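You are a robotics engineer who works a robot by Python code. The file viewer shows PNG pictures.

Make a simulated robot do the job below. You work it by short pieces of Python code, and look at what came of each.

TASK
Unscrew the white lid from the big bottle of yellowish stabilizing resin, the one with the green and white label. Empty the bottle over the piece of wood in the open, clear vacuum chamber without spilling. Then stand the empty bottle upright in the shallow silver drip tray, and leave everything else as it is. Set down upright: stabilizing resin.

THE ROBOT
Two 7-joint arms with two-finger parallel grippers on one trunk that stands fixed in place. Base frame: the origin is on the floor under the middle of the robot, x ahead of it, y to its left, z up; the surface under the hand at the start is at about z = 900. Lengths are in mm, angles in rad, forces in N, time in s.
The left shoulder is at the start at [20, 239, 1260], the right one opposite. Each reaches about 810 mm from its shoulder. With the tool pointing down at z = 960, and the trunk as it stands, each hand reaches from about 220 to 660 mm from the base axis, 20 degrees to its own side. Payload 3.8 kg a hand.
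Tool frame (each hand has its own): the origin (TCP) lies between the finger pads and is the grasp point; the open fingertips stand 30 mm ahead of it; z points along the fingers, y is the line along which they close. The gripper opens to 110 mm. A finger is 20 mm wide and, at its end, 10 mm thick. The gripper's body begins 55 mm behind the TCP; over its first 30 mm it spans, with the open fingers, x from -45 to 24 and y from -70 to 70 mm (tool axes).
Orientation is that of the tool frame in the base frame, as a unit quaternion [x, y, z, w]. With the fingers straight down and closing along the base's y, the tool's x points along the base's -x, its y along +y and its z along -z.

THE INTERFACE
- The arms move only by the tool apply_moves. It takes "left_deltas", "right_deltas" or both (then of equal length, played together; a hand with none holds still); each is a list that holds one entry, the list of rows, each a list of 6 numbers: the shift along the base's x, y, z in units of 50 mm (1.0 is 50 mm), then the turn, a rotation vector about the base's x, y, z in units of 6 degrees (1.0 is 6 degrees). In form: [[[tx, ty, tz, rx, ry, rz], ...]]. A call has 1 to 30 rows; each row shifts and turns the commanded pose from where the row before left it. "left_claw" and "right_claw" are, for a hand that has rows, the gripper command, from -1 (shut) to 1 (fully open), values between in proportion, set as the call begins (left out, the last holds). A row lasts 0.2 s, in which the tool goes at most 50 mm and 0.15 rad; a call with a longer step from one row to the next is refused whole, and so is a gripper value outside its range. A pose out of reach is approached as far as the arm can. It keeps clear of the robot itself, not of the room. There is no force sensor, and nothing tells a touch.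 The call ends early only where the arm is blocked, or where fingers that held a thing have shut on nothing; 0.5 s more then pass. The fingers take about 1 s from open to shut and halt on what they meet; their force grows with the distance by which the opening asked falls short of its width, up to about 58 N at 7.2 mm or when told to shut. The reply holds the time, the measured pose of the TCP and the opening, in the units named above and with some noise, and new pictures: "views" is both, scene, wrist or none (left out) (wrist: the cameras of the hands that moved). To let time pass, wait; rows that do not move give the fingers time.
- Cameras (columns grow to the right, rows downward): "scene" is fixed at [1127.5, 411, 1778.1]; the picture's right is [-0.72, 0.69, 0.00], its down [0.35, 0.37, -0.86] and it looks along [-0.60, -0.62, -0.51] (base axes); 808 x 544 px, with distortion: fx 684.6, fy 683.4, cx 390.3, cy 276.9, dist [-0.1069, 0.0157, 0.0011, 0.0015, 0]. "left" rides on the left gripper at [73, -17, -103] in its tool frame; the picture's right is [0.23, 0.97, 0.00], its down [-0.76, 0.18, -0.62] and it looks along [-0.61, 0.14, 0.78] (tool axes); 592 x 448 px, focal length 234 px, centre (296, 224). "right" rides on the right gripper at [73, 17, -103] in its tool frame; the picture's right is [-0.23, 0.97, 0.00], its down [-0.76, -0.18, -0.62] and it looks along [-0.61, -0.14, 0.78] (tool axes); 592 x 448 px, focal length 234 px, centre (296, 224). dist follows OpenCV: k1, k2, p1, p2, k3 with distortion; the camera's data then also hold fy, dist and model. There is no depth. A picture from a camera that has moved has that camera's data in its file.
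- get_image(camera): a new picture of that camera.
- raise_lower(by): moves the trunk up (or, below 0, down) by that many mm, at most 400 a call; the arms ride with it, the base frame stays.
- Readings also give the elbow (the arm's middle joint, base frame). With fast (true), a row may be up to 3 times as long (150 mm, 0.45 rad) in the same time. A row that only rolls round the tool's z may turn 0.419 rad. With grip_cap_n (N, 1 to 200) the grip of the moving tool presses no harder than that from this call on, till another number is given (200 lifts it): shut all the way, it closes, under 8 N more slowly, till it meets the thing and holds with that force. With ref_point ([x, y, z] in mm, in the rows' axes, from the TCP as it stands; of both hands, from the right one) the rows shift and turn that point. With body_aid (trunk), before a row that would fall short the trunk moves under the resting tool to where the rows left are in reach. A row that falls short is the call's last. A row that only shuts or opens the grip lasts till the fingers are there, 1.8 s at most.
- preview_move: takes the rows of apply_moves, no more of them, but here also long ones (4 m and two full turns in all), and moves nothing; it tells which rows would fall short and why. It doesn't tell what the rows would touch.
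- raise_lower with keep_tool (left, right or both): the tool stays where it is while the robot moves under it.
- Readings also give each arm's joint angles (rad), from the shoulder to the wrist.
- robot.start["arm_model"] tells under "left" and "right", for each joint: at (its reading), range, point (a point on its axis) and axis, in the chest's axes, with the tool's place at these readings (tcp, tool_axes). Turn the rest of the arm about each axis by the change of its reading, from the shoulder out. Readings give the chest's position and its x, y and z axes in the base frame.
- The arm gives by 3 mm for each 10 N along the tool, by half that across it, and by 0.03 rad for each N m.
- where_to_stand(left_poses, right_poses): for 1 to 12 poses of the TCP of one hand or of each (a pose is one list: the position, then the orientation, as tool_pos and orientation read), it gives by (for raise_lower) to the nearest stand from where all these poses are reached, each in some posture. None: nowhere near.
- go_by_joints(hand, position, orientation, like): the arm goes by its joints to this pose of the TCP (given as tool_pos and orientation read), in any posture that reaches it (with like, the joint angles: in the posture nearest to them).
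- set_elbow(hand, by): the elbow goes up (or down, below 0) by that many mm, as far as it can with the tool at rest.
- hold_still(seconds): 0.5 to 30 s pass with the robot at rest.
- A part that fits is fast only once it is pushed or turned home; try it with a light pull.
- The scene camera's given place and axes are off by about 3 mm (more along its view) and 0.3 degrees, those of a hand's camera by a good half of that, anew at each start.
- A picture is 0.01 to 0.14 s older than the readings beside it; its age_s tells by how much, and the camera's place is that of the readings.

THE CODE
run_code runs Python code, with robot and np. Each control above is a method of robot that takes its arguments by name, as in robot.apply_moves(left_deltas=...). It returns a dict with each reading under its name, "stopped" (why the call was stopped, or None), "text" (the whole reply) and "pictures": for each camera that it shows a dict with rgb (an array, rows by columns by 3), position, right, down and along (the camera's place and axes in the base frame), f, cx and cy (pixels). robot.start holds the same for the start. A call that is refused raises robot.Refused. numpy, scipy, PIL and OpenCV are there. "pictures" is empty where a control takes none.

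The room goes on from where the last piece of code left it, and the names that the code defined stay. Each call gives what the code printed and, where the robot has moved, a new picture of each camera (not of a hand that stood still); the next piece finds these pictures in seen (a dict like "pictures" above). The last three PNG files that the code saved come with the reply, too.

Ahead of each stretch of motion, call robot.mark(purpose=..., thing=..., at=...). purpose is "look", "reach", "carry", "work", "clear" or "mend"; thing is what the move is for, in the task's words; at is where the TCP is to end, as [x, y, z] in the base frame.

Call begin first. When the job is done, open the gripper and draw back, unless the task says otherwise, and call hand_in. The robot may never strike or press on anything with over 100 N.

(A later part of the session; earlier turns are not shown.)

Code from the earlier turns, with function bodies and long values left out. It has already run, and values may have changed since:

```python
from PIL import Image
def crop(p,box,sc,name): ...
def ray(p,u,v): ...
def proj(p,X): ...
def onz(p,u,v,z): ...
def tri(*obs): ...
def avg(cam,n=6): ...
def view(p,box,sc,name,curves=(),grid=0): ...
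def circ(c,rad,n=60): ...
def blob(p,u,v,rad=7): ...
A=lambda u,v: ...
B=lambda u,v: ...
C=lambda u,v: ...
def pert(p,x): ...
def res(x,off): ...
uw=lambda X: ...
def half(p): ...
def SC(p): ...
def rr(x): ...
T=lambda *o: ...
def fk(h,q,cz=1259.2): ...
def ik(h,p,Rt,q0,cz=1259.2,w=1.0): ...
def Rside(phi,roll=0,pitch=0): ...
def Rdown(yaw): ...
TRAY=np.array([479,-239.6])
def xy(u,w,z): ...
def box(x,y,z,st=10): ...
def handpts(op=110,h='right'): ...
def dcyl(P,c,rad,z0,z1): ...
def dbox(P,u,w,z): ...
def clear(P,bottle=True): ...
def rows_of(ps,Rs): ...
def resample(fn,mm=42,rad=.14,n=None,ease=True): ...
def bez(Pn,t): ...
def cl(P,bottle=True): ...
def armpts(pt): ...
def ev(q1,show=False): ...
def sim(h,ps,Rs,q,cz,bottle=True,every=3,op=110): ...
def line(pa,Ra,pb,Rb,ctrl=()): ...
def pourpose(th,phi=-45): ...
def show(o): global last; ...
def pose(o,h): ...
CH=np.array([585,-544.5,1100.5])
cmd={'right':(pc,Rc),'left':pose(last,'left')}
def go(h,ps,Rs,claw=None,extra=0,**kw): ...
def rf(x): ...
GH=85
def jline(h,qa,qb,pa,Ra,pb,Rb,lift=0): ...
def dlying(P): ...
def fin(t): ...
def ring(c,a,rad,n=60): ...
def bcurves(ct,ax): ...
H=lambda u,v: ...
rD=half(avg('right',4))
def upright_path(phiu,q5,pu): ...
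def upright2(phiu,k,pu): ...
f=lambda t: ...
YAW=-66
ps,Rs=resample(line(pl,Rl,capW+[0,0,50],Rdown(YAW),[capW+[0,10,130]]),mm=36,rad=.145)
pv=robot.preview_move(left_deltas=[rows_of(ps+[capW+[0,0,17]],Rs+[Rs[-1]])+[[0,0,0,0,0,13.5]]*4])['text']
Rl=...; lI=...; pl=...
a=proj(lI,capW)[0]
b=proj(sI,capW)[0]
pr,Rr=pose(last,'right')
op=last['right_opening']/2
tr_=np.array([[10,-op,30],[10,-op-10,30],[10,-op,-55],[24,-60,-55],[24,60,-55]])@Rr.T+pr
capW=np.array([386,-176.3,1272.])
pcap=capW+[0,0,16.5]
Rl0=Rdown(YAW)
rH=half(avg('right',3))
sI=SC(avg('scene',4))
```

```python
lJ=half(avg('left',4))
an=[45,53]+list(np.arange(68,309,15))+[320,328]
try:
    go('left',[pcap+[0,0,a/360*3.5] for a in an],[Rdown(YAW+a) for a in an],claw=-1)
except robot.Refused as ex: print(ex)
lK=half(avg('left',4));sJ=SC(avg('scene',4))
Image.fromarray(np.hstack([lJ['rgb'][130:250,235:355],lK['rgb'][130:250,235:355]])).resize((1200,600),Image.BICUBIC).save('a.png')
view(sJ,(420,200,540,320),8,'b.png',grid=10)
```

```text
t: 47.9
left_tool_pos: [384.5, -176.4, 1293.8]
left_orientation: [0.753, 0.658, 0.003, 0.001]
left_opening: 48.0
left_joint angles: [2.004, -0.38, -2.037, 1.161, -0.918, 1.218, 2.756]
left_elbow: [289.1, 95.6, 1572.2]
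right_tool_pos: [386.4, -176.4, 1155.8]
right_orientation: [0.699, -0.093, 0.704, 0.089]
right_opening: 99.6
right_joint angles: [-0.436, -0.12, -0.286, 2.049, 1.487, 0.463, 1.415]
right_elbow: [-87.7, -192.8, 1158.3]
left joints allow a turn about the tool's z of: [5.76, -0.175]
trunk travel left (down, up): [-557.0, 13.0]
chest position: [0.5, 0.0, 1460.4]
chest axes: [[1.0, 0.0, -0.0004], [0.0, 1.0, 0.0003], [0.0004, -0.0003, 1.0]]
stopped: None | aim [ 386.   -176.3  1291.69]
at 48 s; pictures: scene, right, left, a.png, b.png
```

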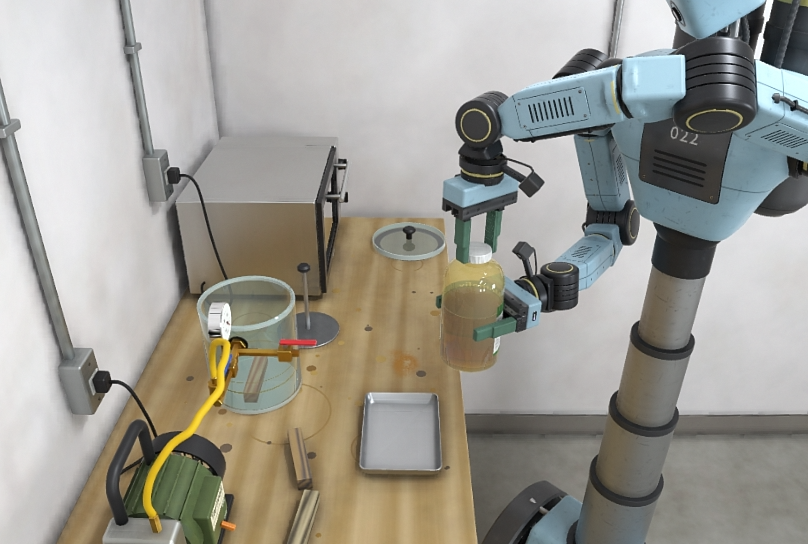

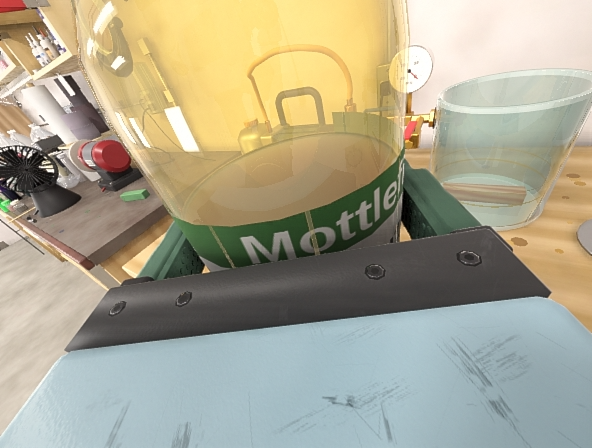

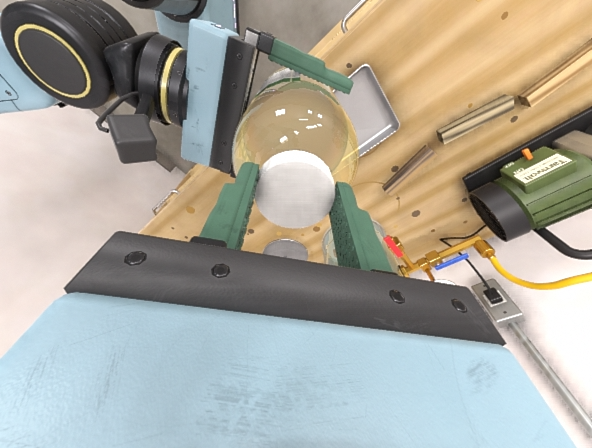

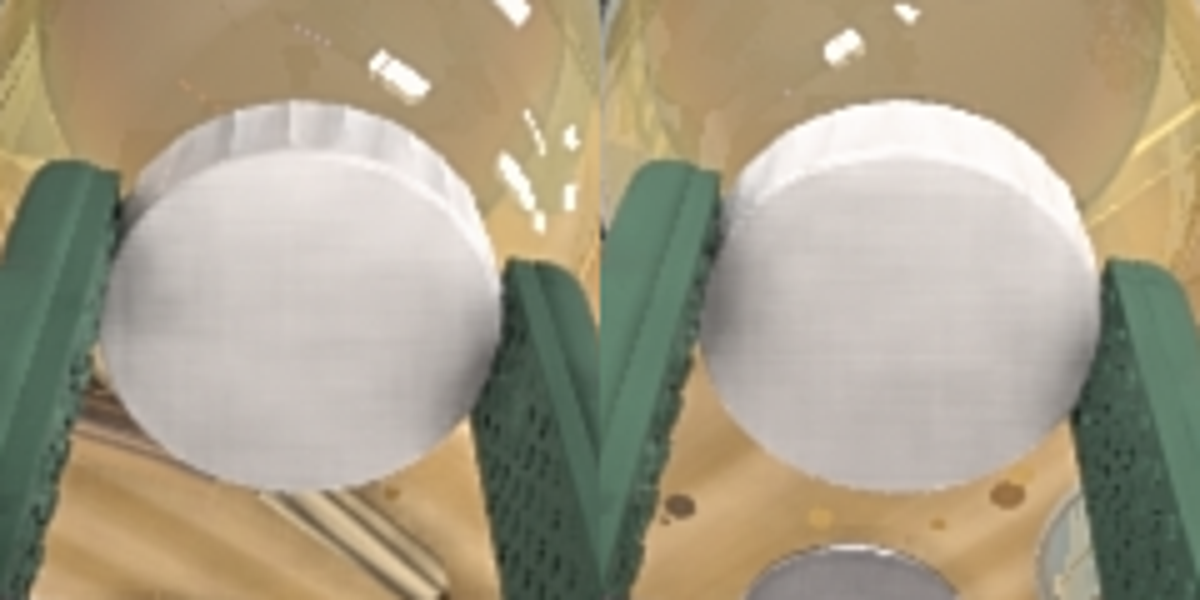

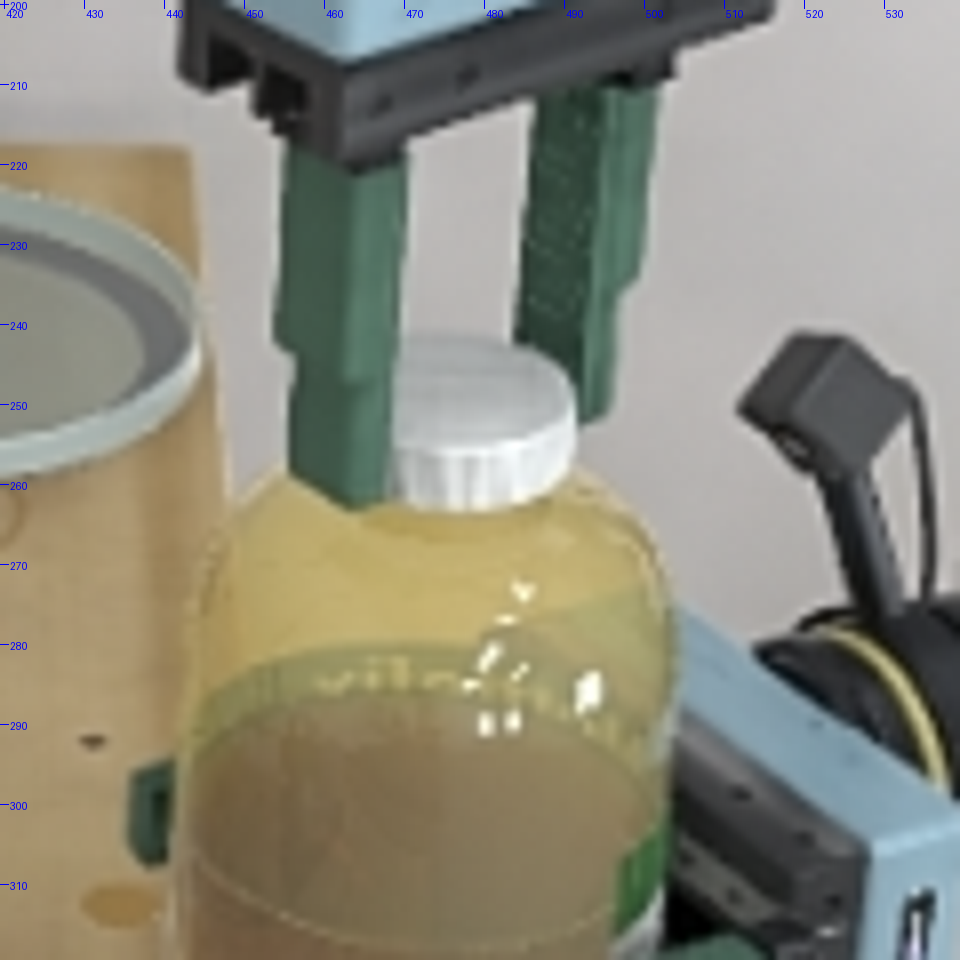

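```python
cL,RL=cmd['left']
robot.mark(purpose='work',thing='white lid',at=(cL+[0,0,5]).tolist())
go('left',[cL+[0,0,z] for z in(0,2.5,5)],[RL]*3,claw=-1)
sK=SC(avg('scene',4));view(sK,(420,200,540,320),8,'b.png',grid=10)
```

```text
t: 48.6
left_tool_pos: [384.6, -175.2, 1298.2]
left_orientation: [0.754, 0.657, 0.003, 0.0]
left_opening: 48.0
left_joint angles: [2.009, -0.377, -2.032, 1.159, -0.915, 1.225, 2.752]
left_elbow: [289.8, 94.8, 1574.3]
right_tool_pos: [386.7, -176.3, 1156.1]
right_orientation: [0.699, -0.094, 0.704, 0.09]
right_opening: 99.6
right_joint angles: [-0.436, -0.122, -0.284, 2.051, 1.494, 0.461, 1.405]
right_elbow: [-92.0, -188.2, 1158.7]
left joints allow a turn about the tool's z of: [5.76, -0.175]
trunk travel left (down, up): [-557.0, 13.0]
chest position: [0.6, 0.2, 1460.4]
chest axes: [[1.0, 0.0, -0.0004], [0.0, 1.0, 0.0002], [0.0004, -0.0002, 1.0]]
stopped: None | aim [ 386.   -176.3  1296.69]
at 49 s; pictures: scene, left, b.png
```

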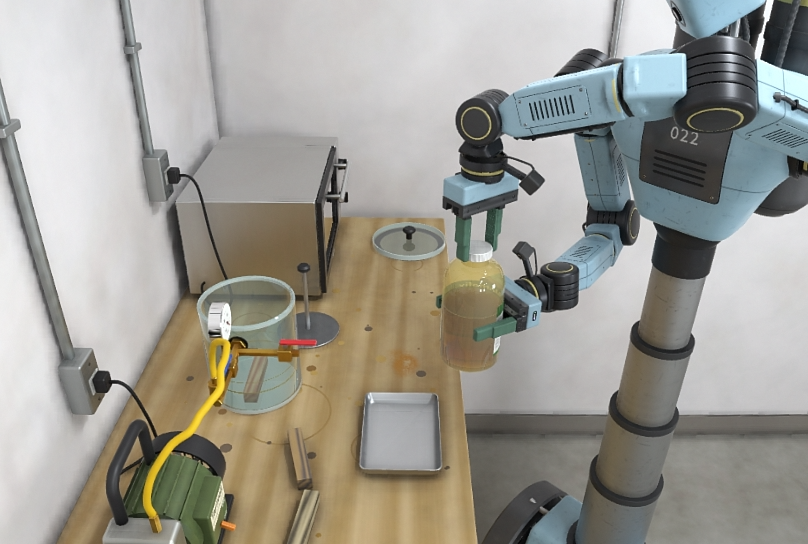

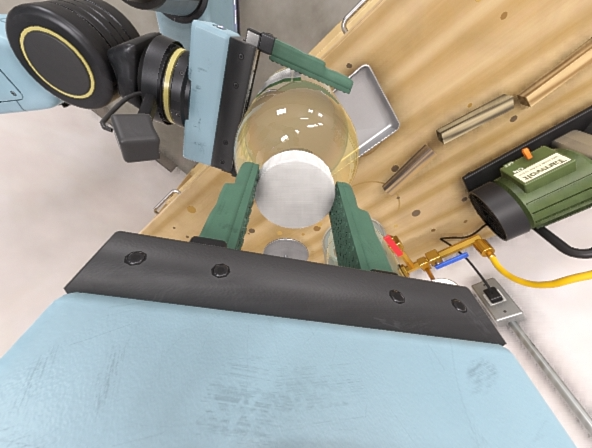

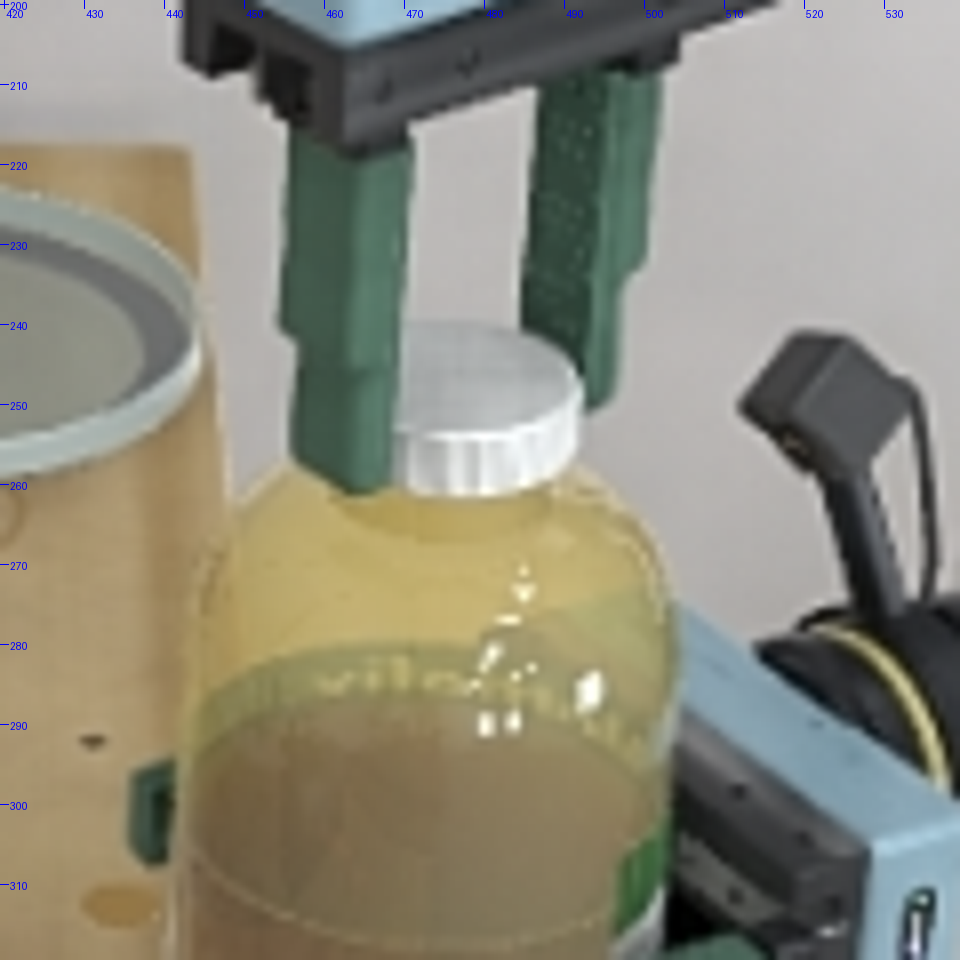

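```python
cL,RL=cmd['left'];park=xy(325,400,1285)
ps,Rs=resample(line(cL,RL,park,RL,[cL+[0,0,45],cL+[0,0,55],park+[0,0,45]]),mm=28)
print(np.array(ps).round())
pv=robot.preview_move(left_deltas=[rows_of(ps,Rs)])['text'];print(pv)
if 'every row' in pv:
    robot.mark(purpose='carry',thing='white lid',at=park.tolist())
    go('left',ps,Rs,claw=-1)
    sK=SC(avg('scene',6));pr,Rr=pose(last,'right')
    view(sK,(420,220,540,380),7,'b.png',[circ(capW-[0,0,3],22)],grid=10)
```

```text
[[ 386. -176. 1297.]
 [ 386. -176. 1306.]
 [ 389. -173. 1324.]
 [ 407. -156. 1336.]
 [ 426. -137. 1336.]
 [ 446. -118. 1333.]
 [ 465. -100. 1327.]
 [ 483.  -82. 1319.]
 [ 501.  -65. 1307.]
 [ 511.  -55. 1294.]
 [ 513.  -53. 1285.]]
every row is in reach
t: 51.0
left_tool_pos: [510.4, -53.1, 1287.1]
left_orientation: [0.755, 0.655, 0.001, 0.0]
left_opening: 48.0
left_joint angles: [1.89, -0.124, -2.11, 1.026, -0.981, 1.283, 2.402]
left_elbow: [325.2, 172.8, 1544.7]
right_tool_pos: [386.5, -175.2, 1156.4]
right_orientation: [0.702, -0.093, 0.7, 0.092]
right_opening: 99.6
right_joint angles: [-0.438, -0.129, -0.283, 2.051, 1.51, 0.456, 1.382]
right_elbow: [-86.8, -193.0, 1160.3]
left joints allow a turn about the tool's z of: [5.411, -0.698]
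trunk travel left (down, up): [-557.0, 13.0]
chest position: [0.7, 0.0, 1460.4]
chest axes: [[1.0, 0.0, -0.0005], [0.0, 1.0, 0.0003], [0.0005, -0.0003, 1.0]]
stopped: None | aim [ 512.65  -53.03 1285.  ]
at 51 s; pictures: scene, right, left, b.png
```

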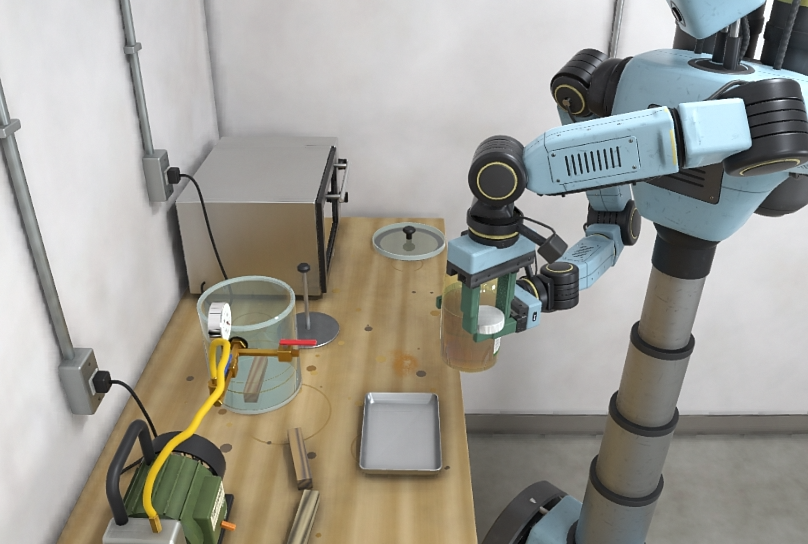

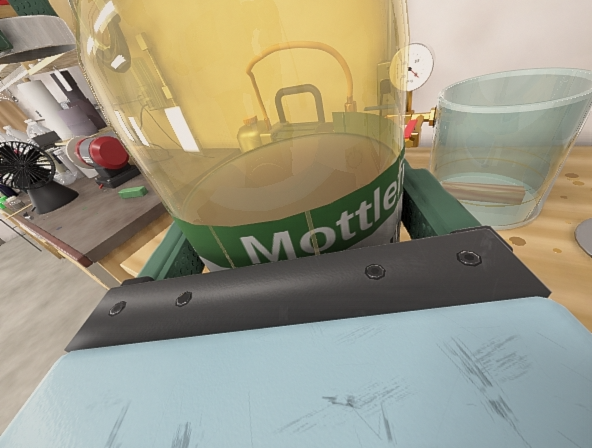

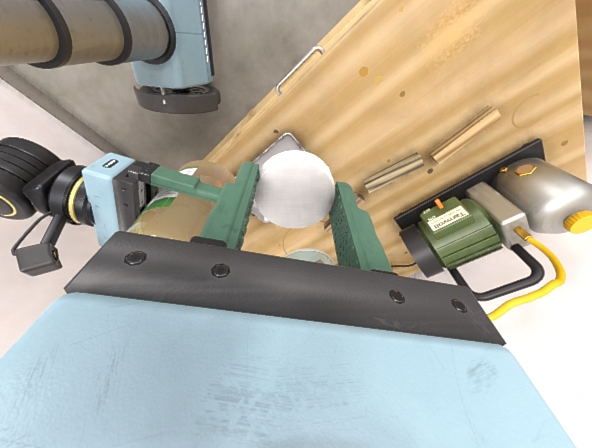

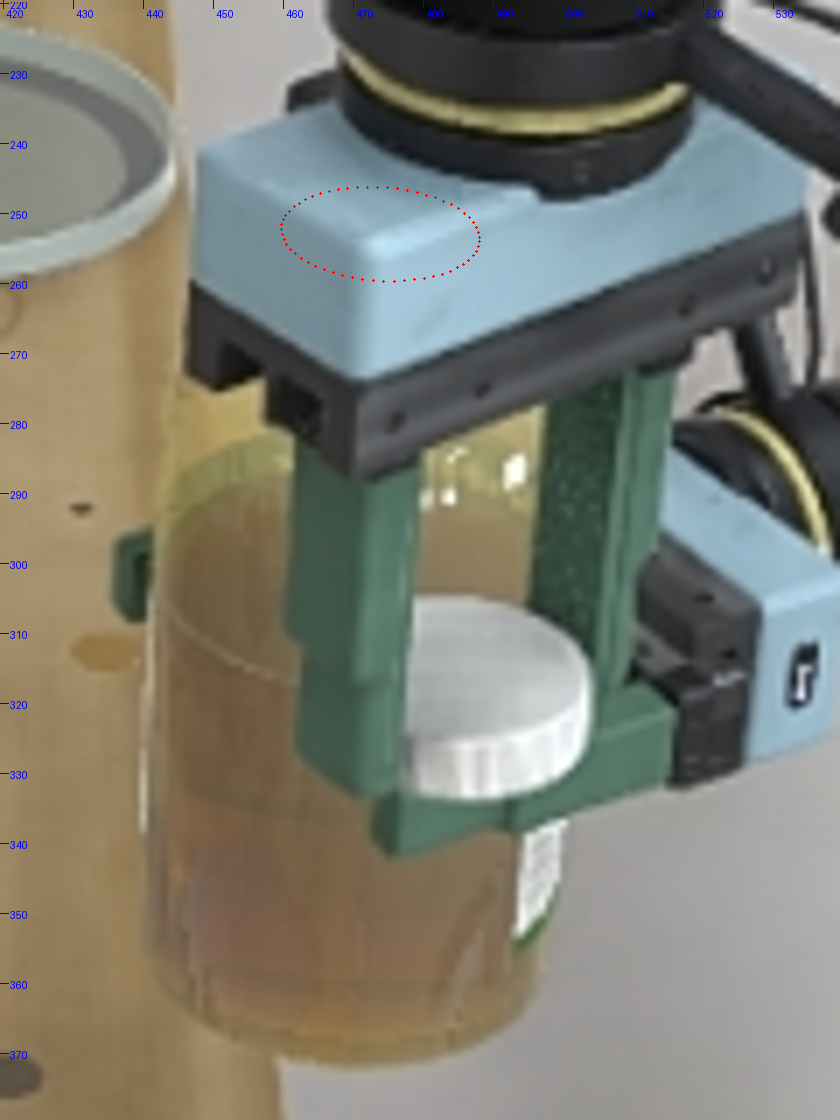

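```python
prof=[(0,46),(5,50),(158,50),(168,47),(177,41),(184,31),(187,22.5),(200,22.5)]
g=box((1,200),(-50,50),(-50,50),2);rin=np.interp(g[:,0],*np.array(prof).T)-1.5;dv=(199/99)*4/1000;g=g[np.hypot(g[:,1],g[:,2])<rin]
V0=(g[:,0]<109).sum()*dv
Vt=lambda th:((g[:,0]-200)*np.cos(np.radians(th))+(g[:,1]+21)*np.sin(np.radians(th))<0).sum()*dv
print(round(V0),[(t,round(Vt(t))) for t in range(50,160,5)])
BP=np.array([[h-GH,rd*np.cos(a),rd*np.sin(a)-3] for h in np.arange(0,201,4) for rd in[np.interp(h,*np.array(prof).T)] for a in np.linspace(0,2*np.pi,24,endpoint=False)])
HP2=np.vstack([box((-10,10),(50,66),(-55,30),5),box((-10,10),(-66,-50),(-55,30),5),box((-45,24),(-66,66),(-85,-55)),box((-35,35),(-62,62),(-110,-85)),box((35,100),(-5,40),(-145,-85)),box((-48,48),(-48,48),(-240,-110),12)])
LIP=np.array([115,-21,-2.])
def pourpose(th,phi=-45):
    Rt=Rside(phi,th);d=-Rside(phi)[:,1]
    lip=CH+d*np.interp(th,[0,50,65,100,130,170],[-70,-28,-22,-20,-8,10])+[0,0,np.interp(th,[0,30,50,65,80,90,105,130,170],[240,190,136,98,66,52,38,30,28])]
    return lip-Rt@LIP,Rt
for phi in(-30,-38,-45,-52,-60):
    pp=[pourpose(t,phi) for t in np.arange(50,171,10)]
    print(phi,[clear(HP2@b.T+a,False) for a,b in pp]);print('    ',[clear(BP@b.T+a,False)[1] for a,b in pp])
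```

```text
805 [(50, 1219), (55, 1179), (60, 1128), (65, 1056), (70, 952), (75, 801), (80, 632), (85, 463), (90, 304), (95, 165), (100, 73), (105, 36), (110, 18), (115, 9), (120, 3), (125, 0), (130, 0), (135, 0), (140, 0), (145, 0), (150, 0), (155, 0)]
-30 [('chamber', 26), ('chamber', 21), ('chamber', 19), ('chamber', 26), ('chamber', 34), ('chamber', 41), ('chamber', 47), ('chamber', 55), ('chamber', 56), ('chamber', 56), ('chamber', 54), ('chamber', 53), ('chamber', 50)]
     [37, 37, 33, 28, 28, 26, 27, 31, 33, 33, 33, 32, 25]
-38 [('chamber', 26), ('chamber', 21), ('chamber', 19), ('knob', 23), ('chamber', 34), ('chamber', 41), ('chamber', 47), ('chamber', 55), ('chamber', 56), ('chamber', 56), ('chamber', 54), ('chamber', 53), ('chamber', 50)]
     [37, 37, 33, 28, 28, 26, 27, 31, 33, 33, 33, 32, 25]
-45 [('chamber', 26), ('chamber', 21), ('chamber', 19), ('knob', 23), ('chamber', 34), ('chamber', 41), ('chamber', 47), ('chamber', 55), ('chamber', 56), ('chamber', 56), ('chamber', 54), ('chamber', 53), ('chamber', 50)]
     [37, 37, 33, 28, 28, 26, 27, 31, 33, 33, 33, 32, 24]
-52 [('chamber', 26), ('chamber', 21), ('chamber', 19), ('knob', 26), ('chamber', 34), ('chamber', 41), ('chamber', 47), ('chamber', 55), ('chamber', 56), ('chamber', 56), ('chamber', 54), ('chamber', 53), ('chamber', 50)]
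     [33, 29, 32, 28, 28, 26, 27, 31, 33, 33, 33, 32, 24]
-60 [('chamber', 26), ('chamber', 21), ('chamber', 19), ('chamber', 26), ('chamber', 34), ('chamber', 41), ('chamber', 47), ('chamber', 55), ('chamber', 56), ('chamber', 56), ('chamber', 54), ('chamber', 53), ('chamber', 50)]
     [30, 21, 24, 28, 28, 26, 27, 31, 33, 33, 33, 32, 25]
at 51 s; pictures: none, as the robot has not moved
```

```python
PP=-48;c1,R1=cmd['right'];pe,Re=pourpose(55,PP)
def f(t):
    return bez([c1,[385,-290,1240],[430,-570,1270],pe],t),Rside(bez([-15,-35,PP,PP],t),55*max(0,(t-.35)/.65)**1.7)
ps,Rs=resample(f,mm=24,rad=.1)
print(len(ps),[clear(np.vstack([HP2,BP])@b.T+a,False)[1] for a,b in zip(ps,Rs)])
ex=[pourpose(t,PP) for t in(80,110,140,165)]
pv=robot.preview_move(right_deltas=[rows_of(ps[::2]+[pe]+[a for a,b in ex],Rs[::2]+[Re]+[b for a,b in ex])])['text'];print(pv)
if 'every row' in pv and min(clear(np.vstack([HP2,BP])@b.T+a,False)[1] for a,b in zip(ps,Rs))>=20 and len(ps)<=31:
    robot.mark(purpose='carry',thing='bottle of stabilizing resin',at=pe.tolist())
    go('right',ps,Rs,claw=-1)
    sL=SC(avg('scene',6));pr,Rr=pose(last,'right')
    view(sL,(180,180,400,430),5,'b.png',[ring(pr+Rr@[115,0,-2],Rr[:,0],22,24),circ(CH,90)],grid=20)
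```

```text
25 [170, 175, 184, 173, 158, 145, 132, 122, 113, 108, 106, 103, 90, 78, 68, 60, 54, 48, 45, 45, 47, 44, 34, 26, 22]
every row is in reach
t: 56.6
left_tool_pos: [510.5, -53.6, 1286.8]
left_orientation: [0.755, 0.655, 0.002, -0.001]
left_opening: 48.0
left_joint angles: [1.89, -0.124, -2.108, 1.026, -0.981, 1.283, 2.402]
left_elbow: [324.0, 172.3, 1548.4]
right_tool_pos: [488.2, -634.4, 1175.4]
right_orientation: [0.705, 0.042, 0.443, 0.552]
right_opening: 99.6
right_joint angles: [0.087, 0.543, 0.171, 1.407, 2.126, 0.607, 0.565]
right_elbow: [72.7, -410.7, 1192.7]
right joints allow a turn about the tool's z of: [3.84, -4.189]
trunk travel left (down, up): [-557.0, 13.0]
chest position: [0.3, -0.5, 1461.8]
chest axes: [[1.0, 0.0, -0.0006], [0.0, 1.0, 0.0008], [0.0006, -0.0008, 1.0]]
stopped: None | aim [ 488.06 -634.48 1175.07]
at 57 s; pictures: scene, right, b.png
```

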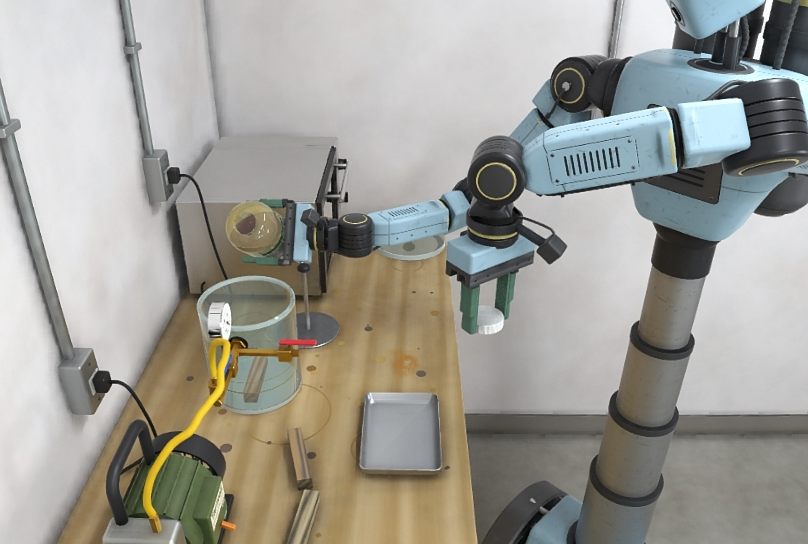

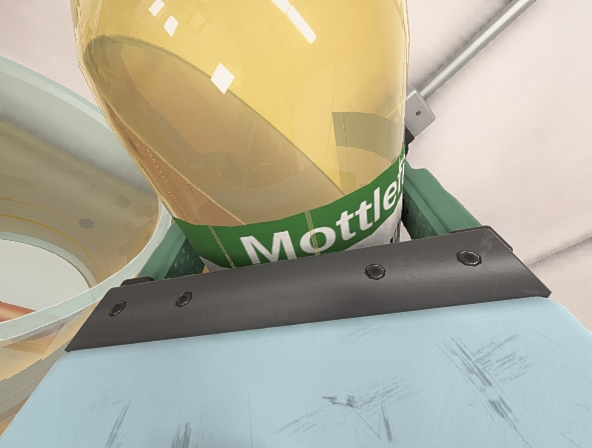

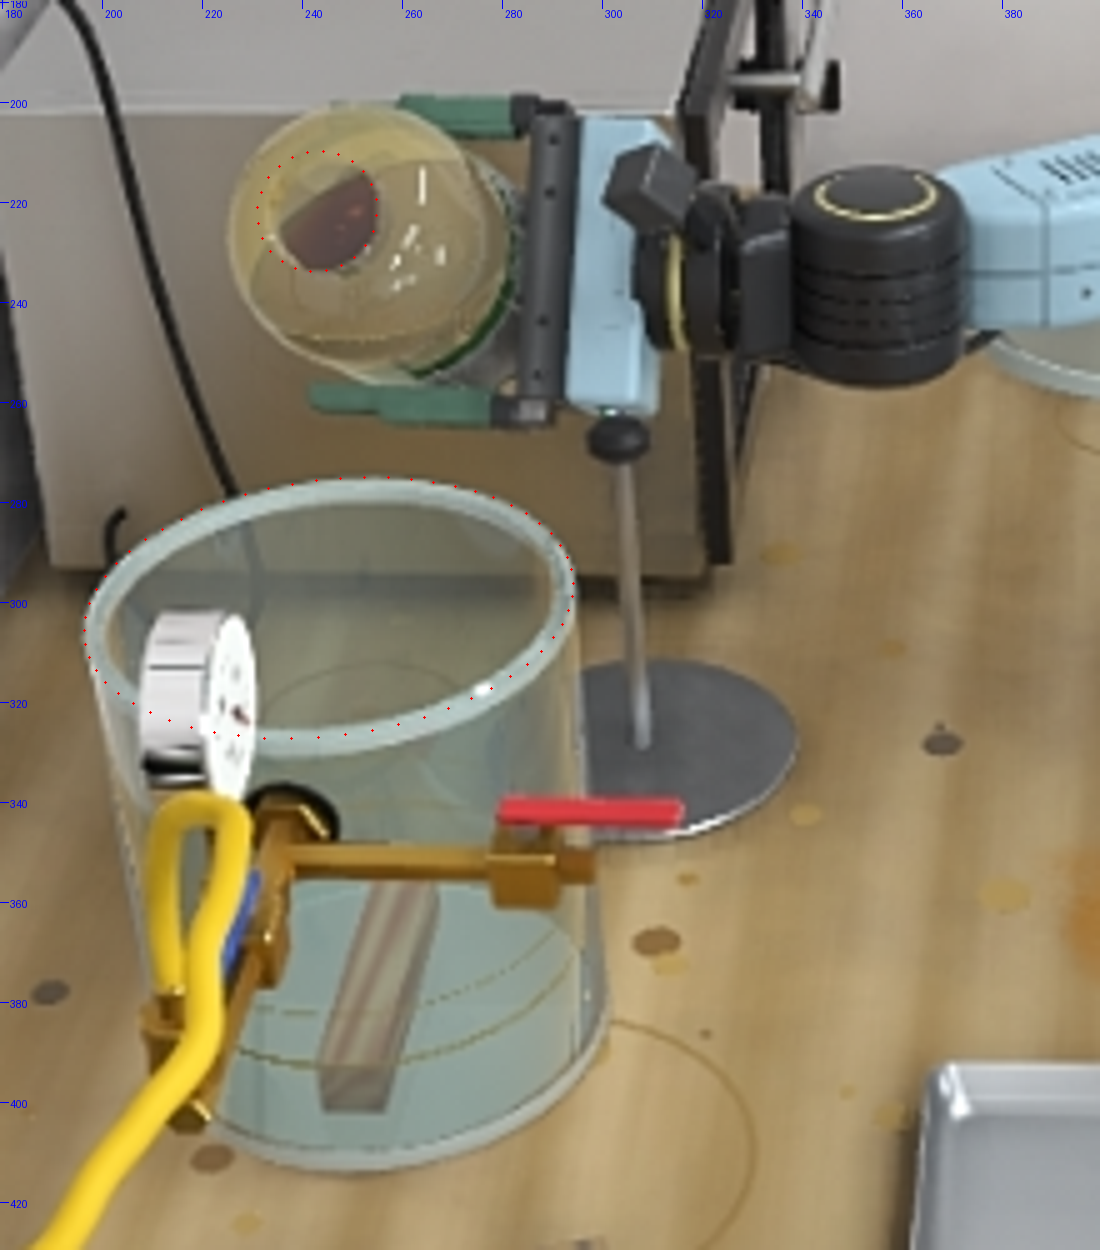

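```python
def pour(ths,**kw):
    pp=[pourpose(t,PP) for t in ths]
    robot.mark(purpose='work',thing='bottle of stabilizing resin',at=pp[-1][0].tolist())
    return go('right',[a for a,b in pp],[b for a,b in pp],claw=-1,**kw)
ths=[55,56.5,59,61.5,64,66,68,69.5,71]+list(np.arange(71.8,86.3,.8))
o=pour(ths,views='both');TH=ths[-1];print(TH)
view(SC(o['pictures']['scene']),(180,180,400,430),5,'b.png')
```

```text
t: 62.5
left_tool_pos: [510.5, -53.4, 1286.8]
left_orientation: [0.755, 0.655, 0.002, -0.001]
left_opening: 48.0
left_joint angles: [1.89, -0.124, -2.108, 1.026, -0.981, 1.283, 2.402]
left_elbow: [324.6, 176.4, 1542.6]
right_tool_pos: [484.1, -636.2, 1170.6]
right_orientation: [0.665, 0.232, 0.276, 0.654]
right_opening: 99.6
right_joint angles: [0.065, 0.653, 0.04, 1.395, 2.147, 0.7, 0.154]
right_elbow: [63.8, -435.3, 1209.0]
right joints allow a turn about the tool's z of: [4.363, -3.665]
trunk travel left (down, up): [-557.0, 13.0]
chest position: [0.3, -0.3, 1461.8]
chest axes: [[1.0, 0.0, -0.0006], [0.0, 1.0, 0.0006], [0.0006, -0.0006, 1.0]]
stopped: None | aim [ 484.58 -637.61 1171.15]
86.19999999999995
at 63 s; pictures: scene, right, b.png
```

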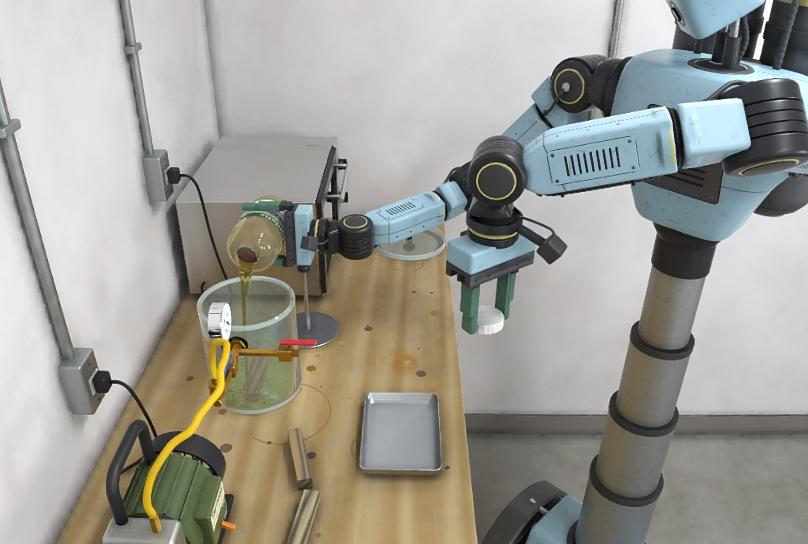

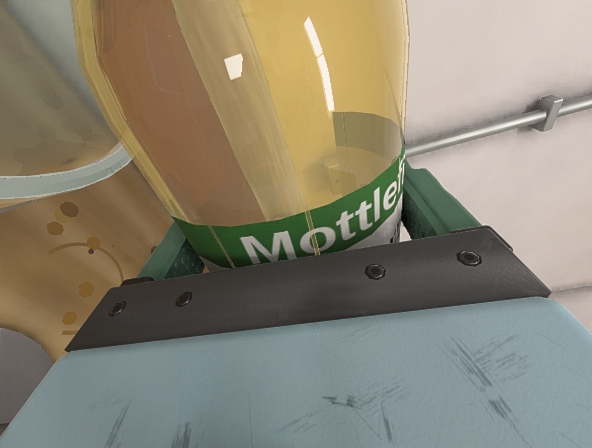

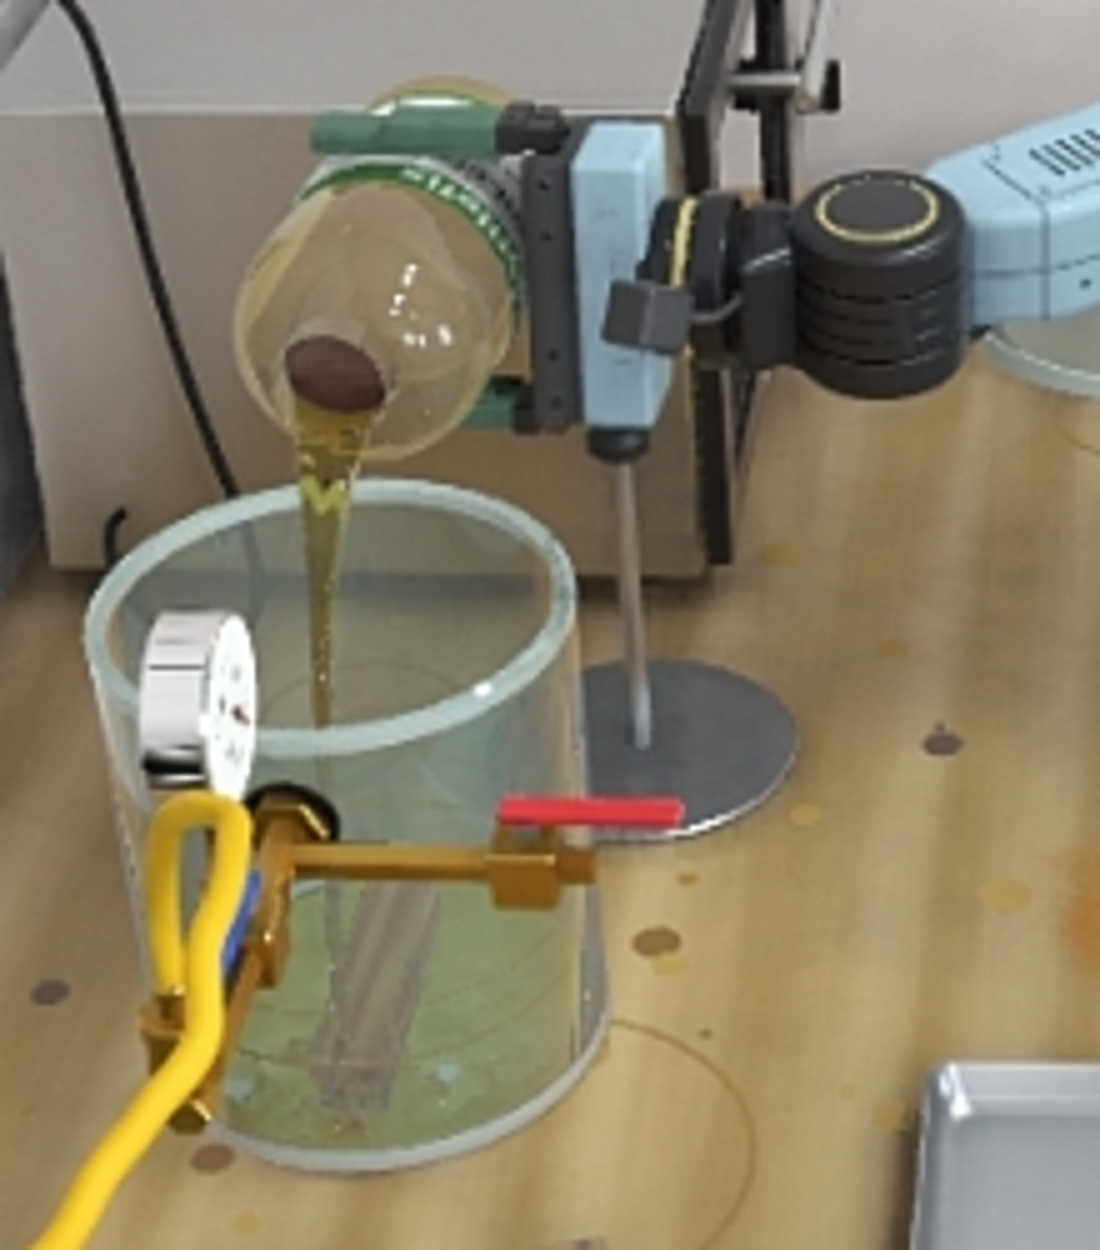

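```python
d86=np.interp(TH,[65,100],[-22,-20])
def pourpose(th,phi=-45):
    Rt=Rside(phi,th);d=-Rside(phi)[:,1]
    lip=CH+d*np.interp(th,[86.2,93,105,130,170],[d86,-33,-33,-18,5])+[0,0,np.interp(th,[0,30,50,65,80,90,105,130,170],[240,190,136,98,66,52,38,30,28])]
    return lip-Rt@LIP,Rt
ths=list(TH+np.r_[0,np.cumsum([.7]*14+[.9]*6+[1.2]*4+[1.6]*3+[2]*3)])
assert min(clear(np.vstack([HP2,BP])@b.T+a,False)[1] for a,b in[pourpose(t,PP) for t in ths[::3]])>18
o=pour(ths,views='scene');TH=ths[-1];print(TH)
view(SC(o['pictures']['scene']),(180,180,400,430),5,'b.png')
```

```text
t: 68.9
left_tool_pos: [509.9, -52.2, 1287.6]
left_orientation: [0.755, 0.655, 0.002, 0.001]
left_opening: 48.0
left_joint angles: [1.892, -0.124, -2.108, 1.026, -0.981, 1.285, 2.402]
left_elbow: [323.4, 174.7, 1541.2]
right_tool_pos: [497.5, -622.7, 1207.0]
right_orientation: [0.582, 0.4, 0.093, 0.702]
right_opening: 99.2
right_joint angles: [0.108, 0.801, -0.124, 1.489, 2.342, 0.864, -0.419]
right_elbow: [71.1, -467.2, 1237.3]
right joints allow a turn about the tool's z of: [5.061, -2.967]
trunk travel left (down, up): [-557.0, 13.0]
chest position: [-0.1, -1.3, 1459.4]
chest axes: [[1.0, 0.0, -0.0002], [0.0, 1.0, 0.0001], [0.0002, -0.0001, 1.0]]
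stopped: None | aim [ 498.1  -625.43 1205.58]
116.99999999999994
at 69 s; pictures: scene, right, b.png
```

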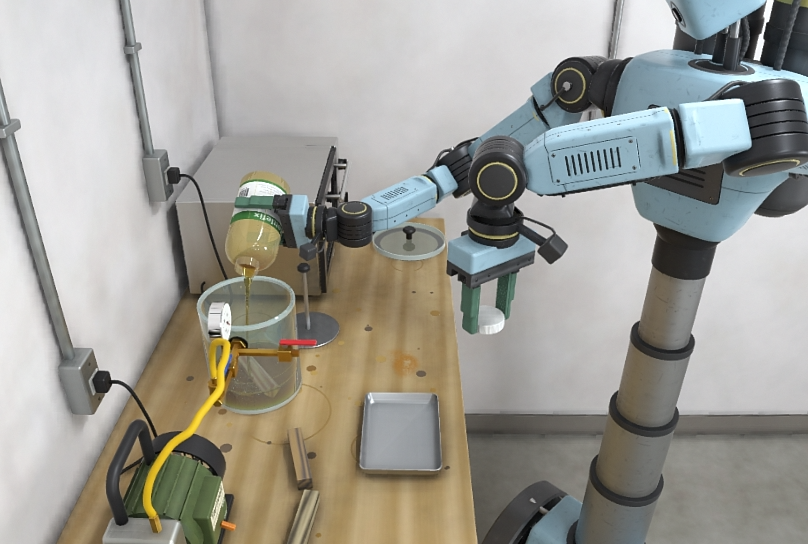

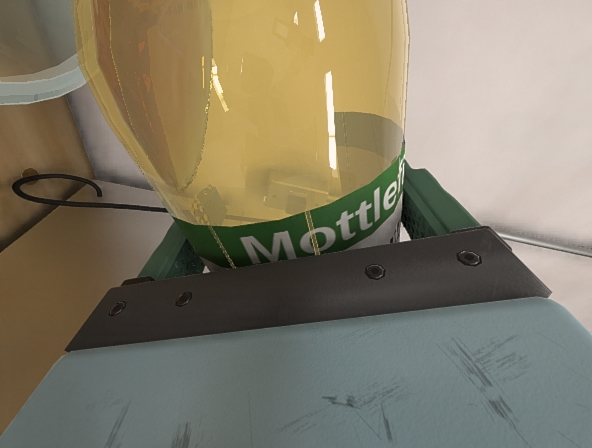

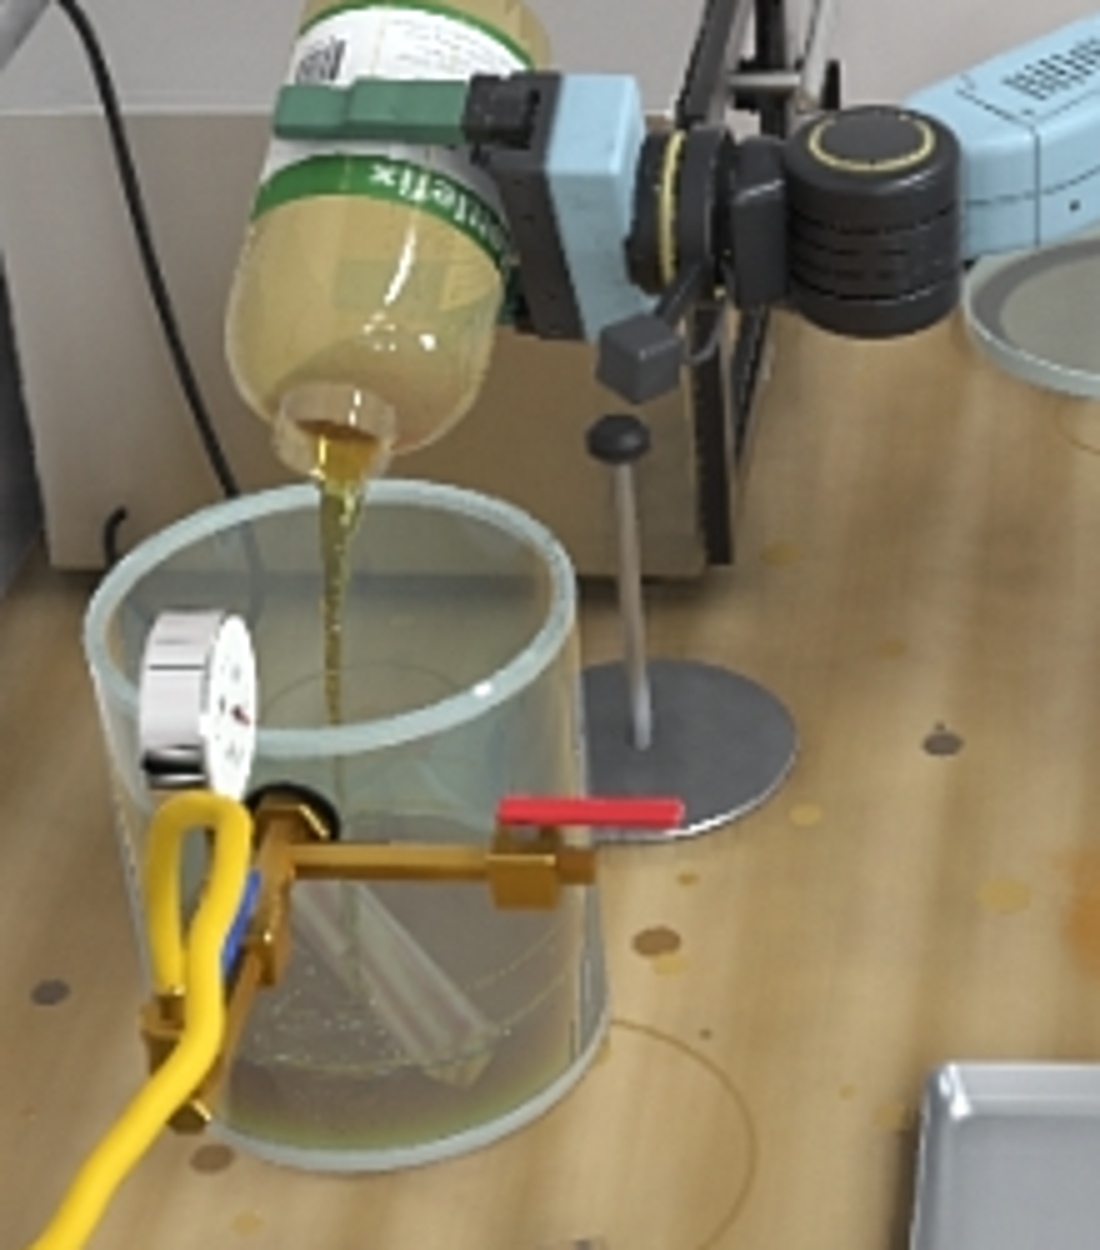

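```python
ths=list(TH+np.r_[0,np.cumsum([1.5,2,2,2.5,2.5]+[3]*11+[2,1.5])]);print(ths[-1])
o=pour(ths,extra=12,views='scene');TH=ths[-1]
view(SC(o['pictures']['scene']),(180,150,400,430),4,'b.png')
```

```text
163.99999999999994
t: 75.1
left_tool_pos: [509.8, -52.2, 1287.7]
left_orientation: [0.755, 0.655, 0.002, 0.001]
left_opening: 48.0
left_joint angles: [1.892, -0.124, -2.108, 1.026, -0.981, 1.285, 2.402]
left_elbow: [323.4, 174.7, 1541.2]
right_tool_pos: [577.0, -551.7, 1246.1]
right_orientation: [0.374, 0.601, -0.191, 0.68]
right_opening: 98.6
right_joint angles: [0.476, 0.77, -0.471, 1.415, 2.454, 1.047, -1.321]
right_elbow: [156.2, -454.0, 1255.6]
right joints allow a turn about the tool's z of: [6.283, -2.094]
trunk travel left (down, up): [-557.0, 13.0]
chest position: [-0.2, -1.3, 1459.4]
chest axes: [[1.0, 0.0, -0.0001], [0.0, 1.0, 0.0001], [0.0001, -0.0001, 1.0]]
stopped: None | aim [ 578.94 -552.65 1245.13]
at 75 s; pictures: scene, right, b.png
```

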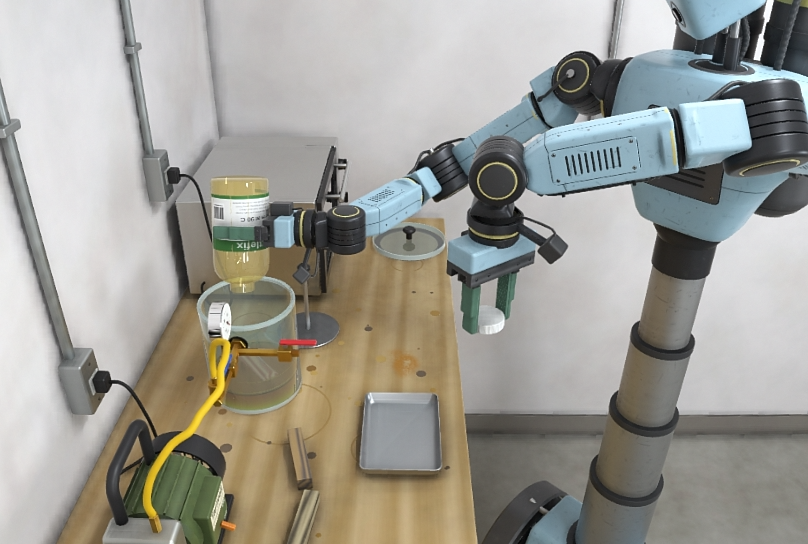

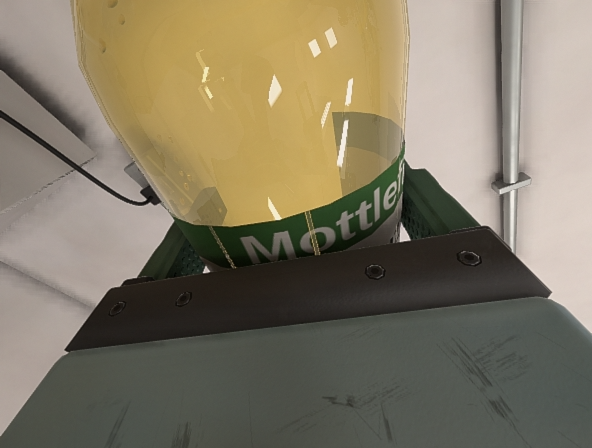

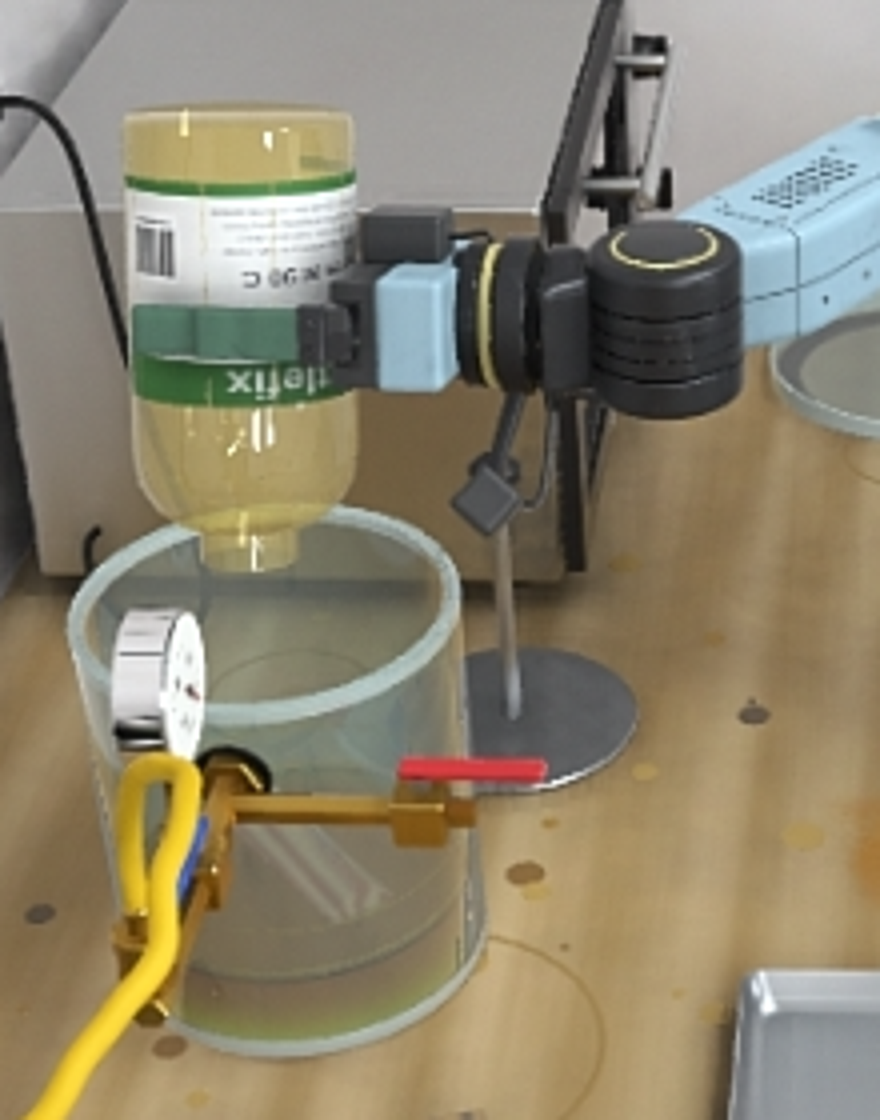

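```python
robot.hold_still(seconds=2)
c1,R1=cmd['right'];PT=-25;Rt_=Rside(PT);ptray=np.r_[TRAY,987]+3*Rt_[:,2];pab=np.r_[ptray[:2],1265]
pm=pourpose(75,PP)[0]+[0,0,60]+15*np.array([.743,.669,0])
def f(t):
    th=TH*max(0,1-t/.85)
    from scipy.interpolate import CubicSpline
    p=CubicSpline([0,.22,.46,.72,1],[c1,pourpose(121,PP)[0]+[8,8,28],pm,[492,-500,1255],pab],bc_type='natural')(t)
    return p,Rside(PP+(PT-PP)*max(0,(t-.45)/.55)**1.5,th)
ps,Rs=resample(f,mm=36,rad=.14)
print(len(ps),[clear(np.vstack([HP2,BP])@b.T+a,False)[1] for a,b in zip(ps,Rs)])
print([(round(np.degrees(np.arccos(b[2,0]))),round(np.linalg.norm((a+b@LIP-CH)[:2]))) for a,b in zip(ps,Rs)])
pv=robot.preview_move(right_deltas=[rows_of(ps,Rs)[:30]])['text'];print(pv)
if 'every row' in pv and min(clear(np.vstack([HP2,BP])@b.T+a,False)[1] for a,b in zip(ps,Rs))>=22 and len(ps)<=31:
    robot.mark(purpose='carry',thing='empty bottle',at=ptray.tolist())
    go('right',ps,Rs,claw=-1)
```

```text
28 [32, 33, 34, 38, 44, 52, 58, 62, 67, 72, 70, 69, 69, 69, 72, 68, 59, 57, 60, 66, 74, 84, 84, 87, 95, 109, 122, 129]
[(164, 2), (161, 1), (156, 2), (148, 5), (140, 8), (132, 11), (124, 12), (116, 13), (108, 14), (100, 14), (92, 13), (84, 10), (77, 6), (69, 7), (61, 19), (53, 34), (45, 52), (37, 73), (30, 96), (22, 120), (14, 146), (7, 172), (0, 199), (0, 232), (0, 266), (0, 301), (0, 325), (0, 338)]
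every row is in reach
t: 83.0
left_tool_pos: [509.8, -51.7, 1287.6]
left_orientation: [0.755, 0.655, 0.002, 0.001]
left_opening: 48.0
left_joint angles: [1.89, -0.124, -2.108, 1.026, -0.981, 1.283, 2.402]
left_elbow: [325.7, 173.2, 1543.7]
right_tool_pos: [483.8, -236.7, 1267.3]
right_orientation: [0.69, -0.155, 0.69, 0.155]
right_opening: 98.6
right_joint angles: [-0.03, -0.185, -0.155, 2.103, 2.108, 0.696, 0.684]
right_elbow: [40.4, -178.6, 1144.6]
right joints allow a turn about the tool's z of: [0.524, -4.887]
trunk travel left (down, up): [-557.0, 13.0]
chest position: [-0.0, 0.6, 1460.7]
chest axes: [[1.0, 0.0, -0.0001], [0.0, 1.0, -0.0003], [0.0001, 0.0003, 1.0]]
stopped: None | aim [ 481.72 -240.87 1265.  ]
at 83 s; pictures: scene, right
```

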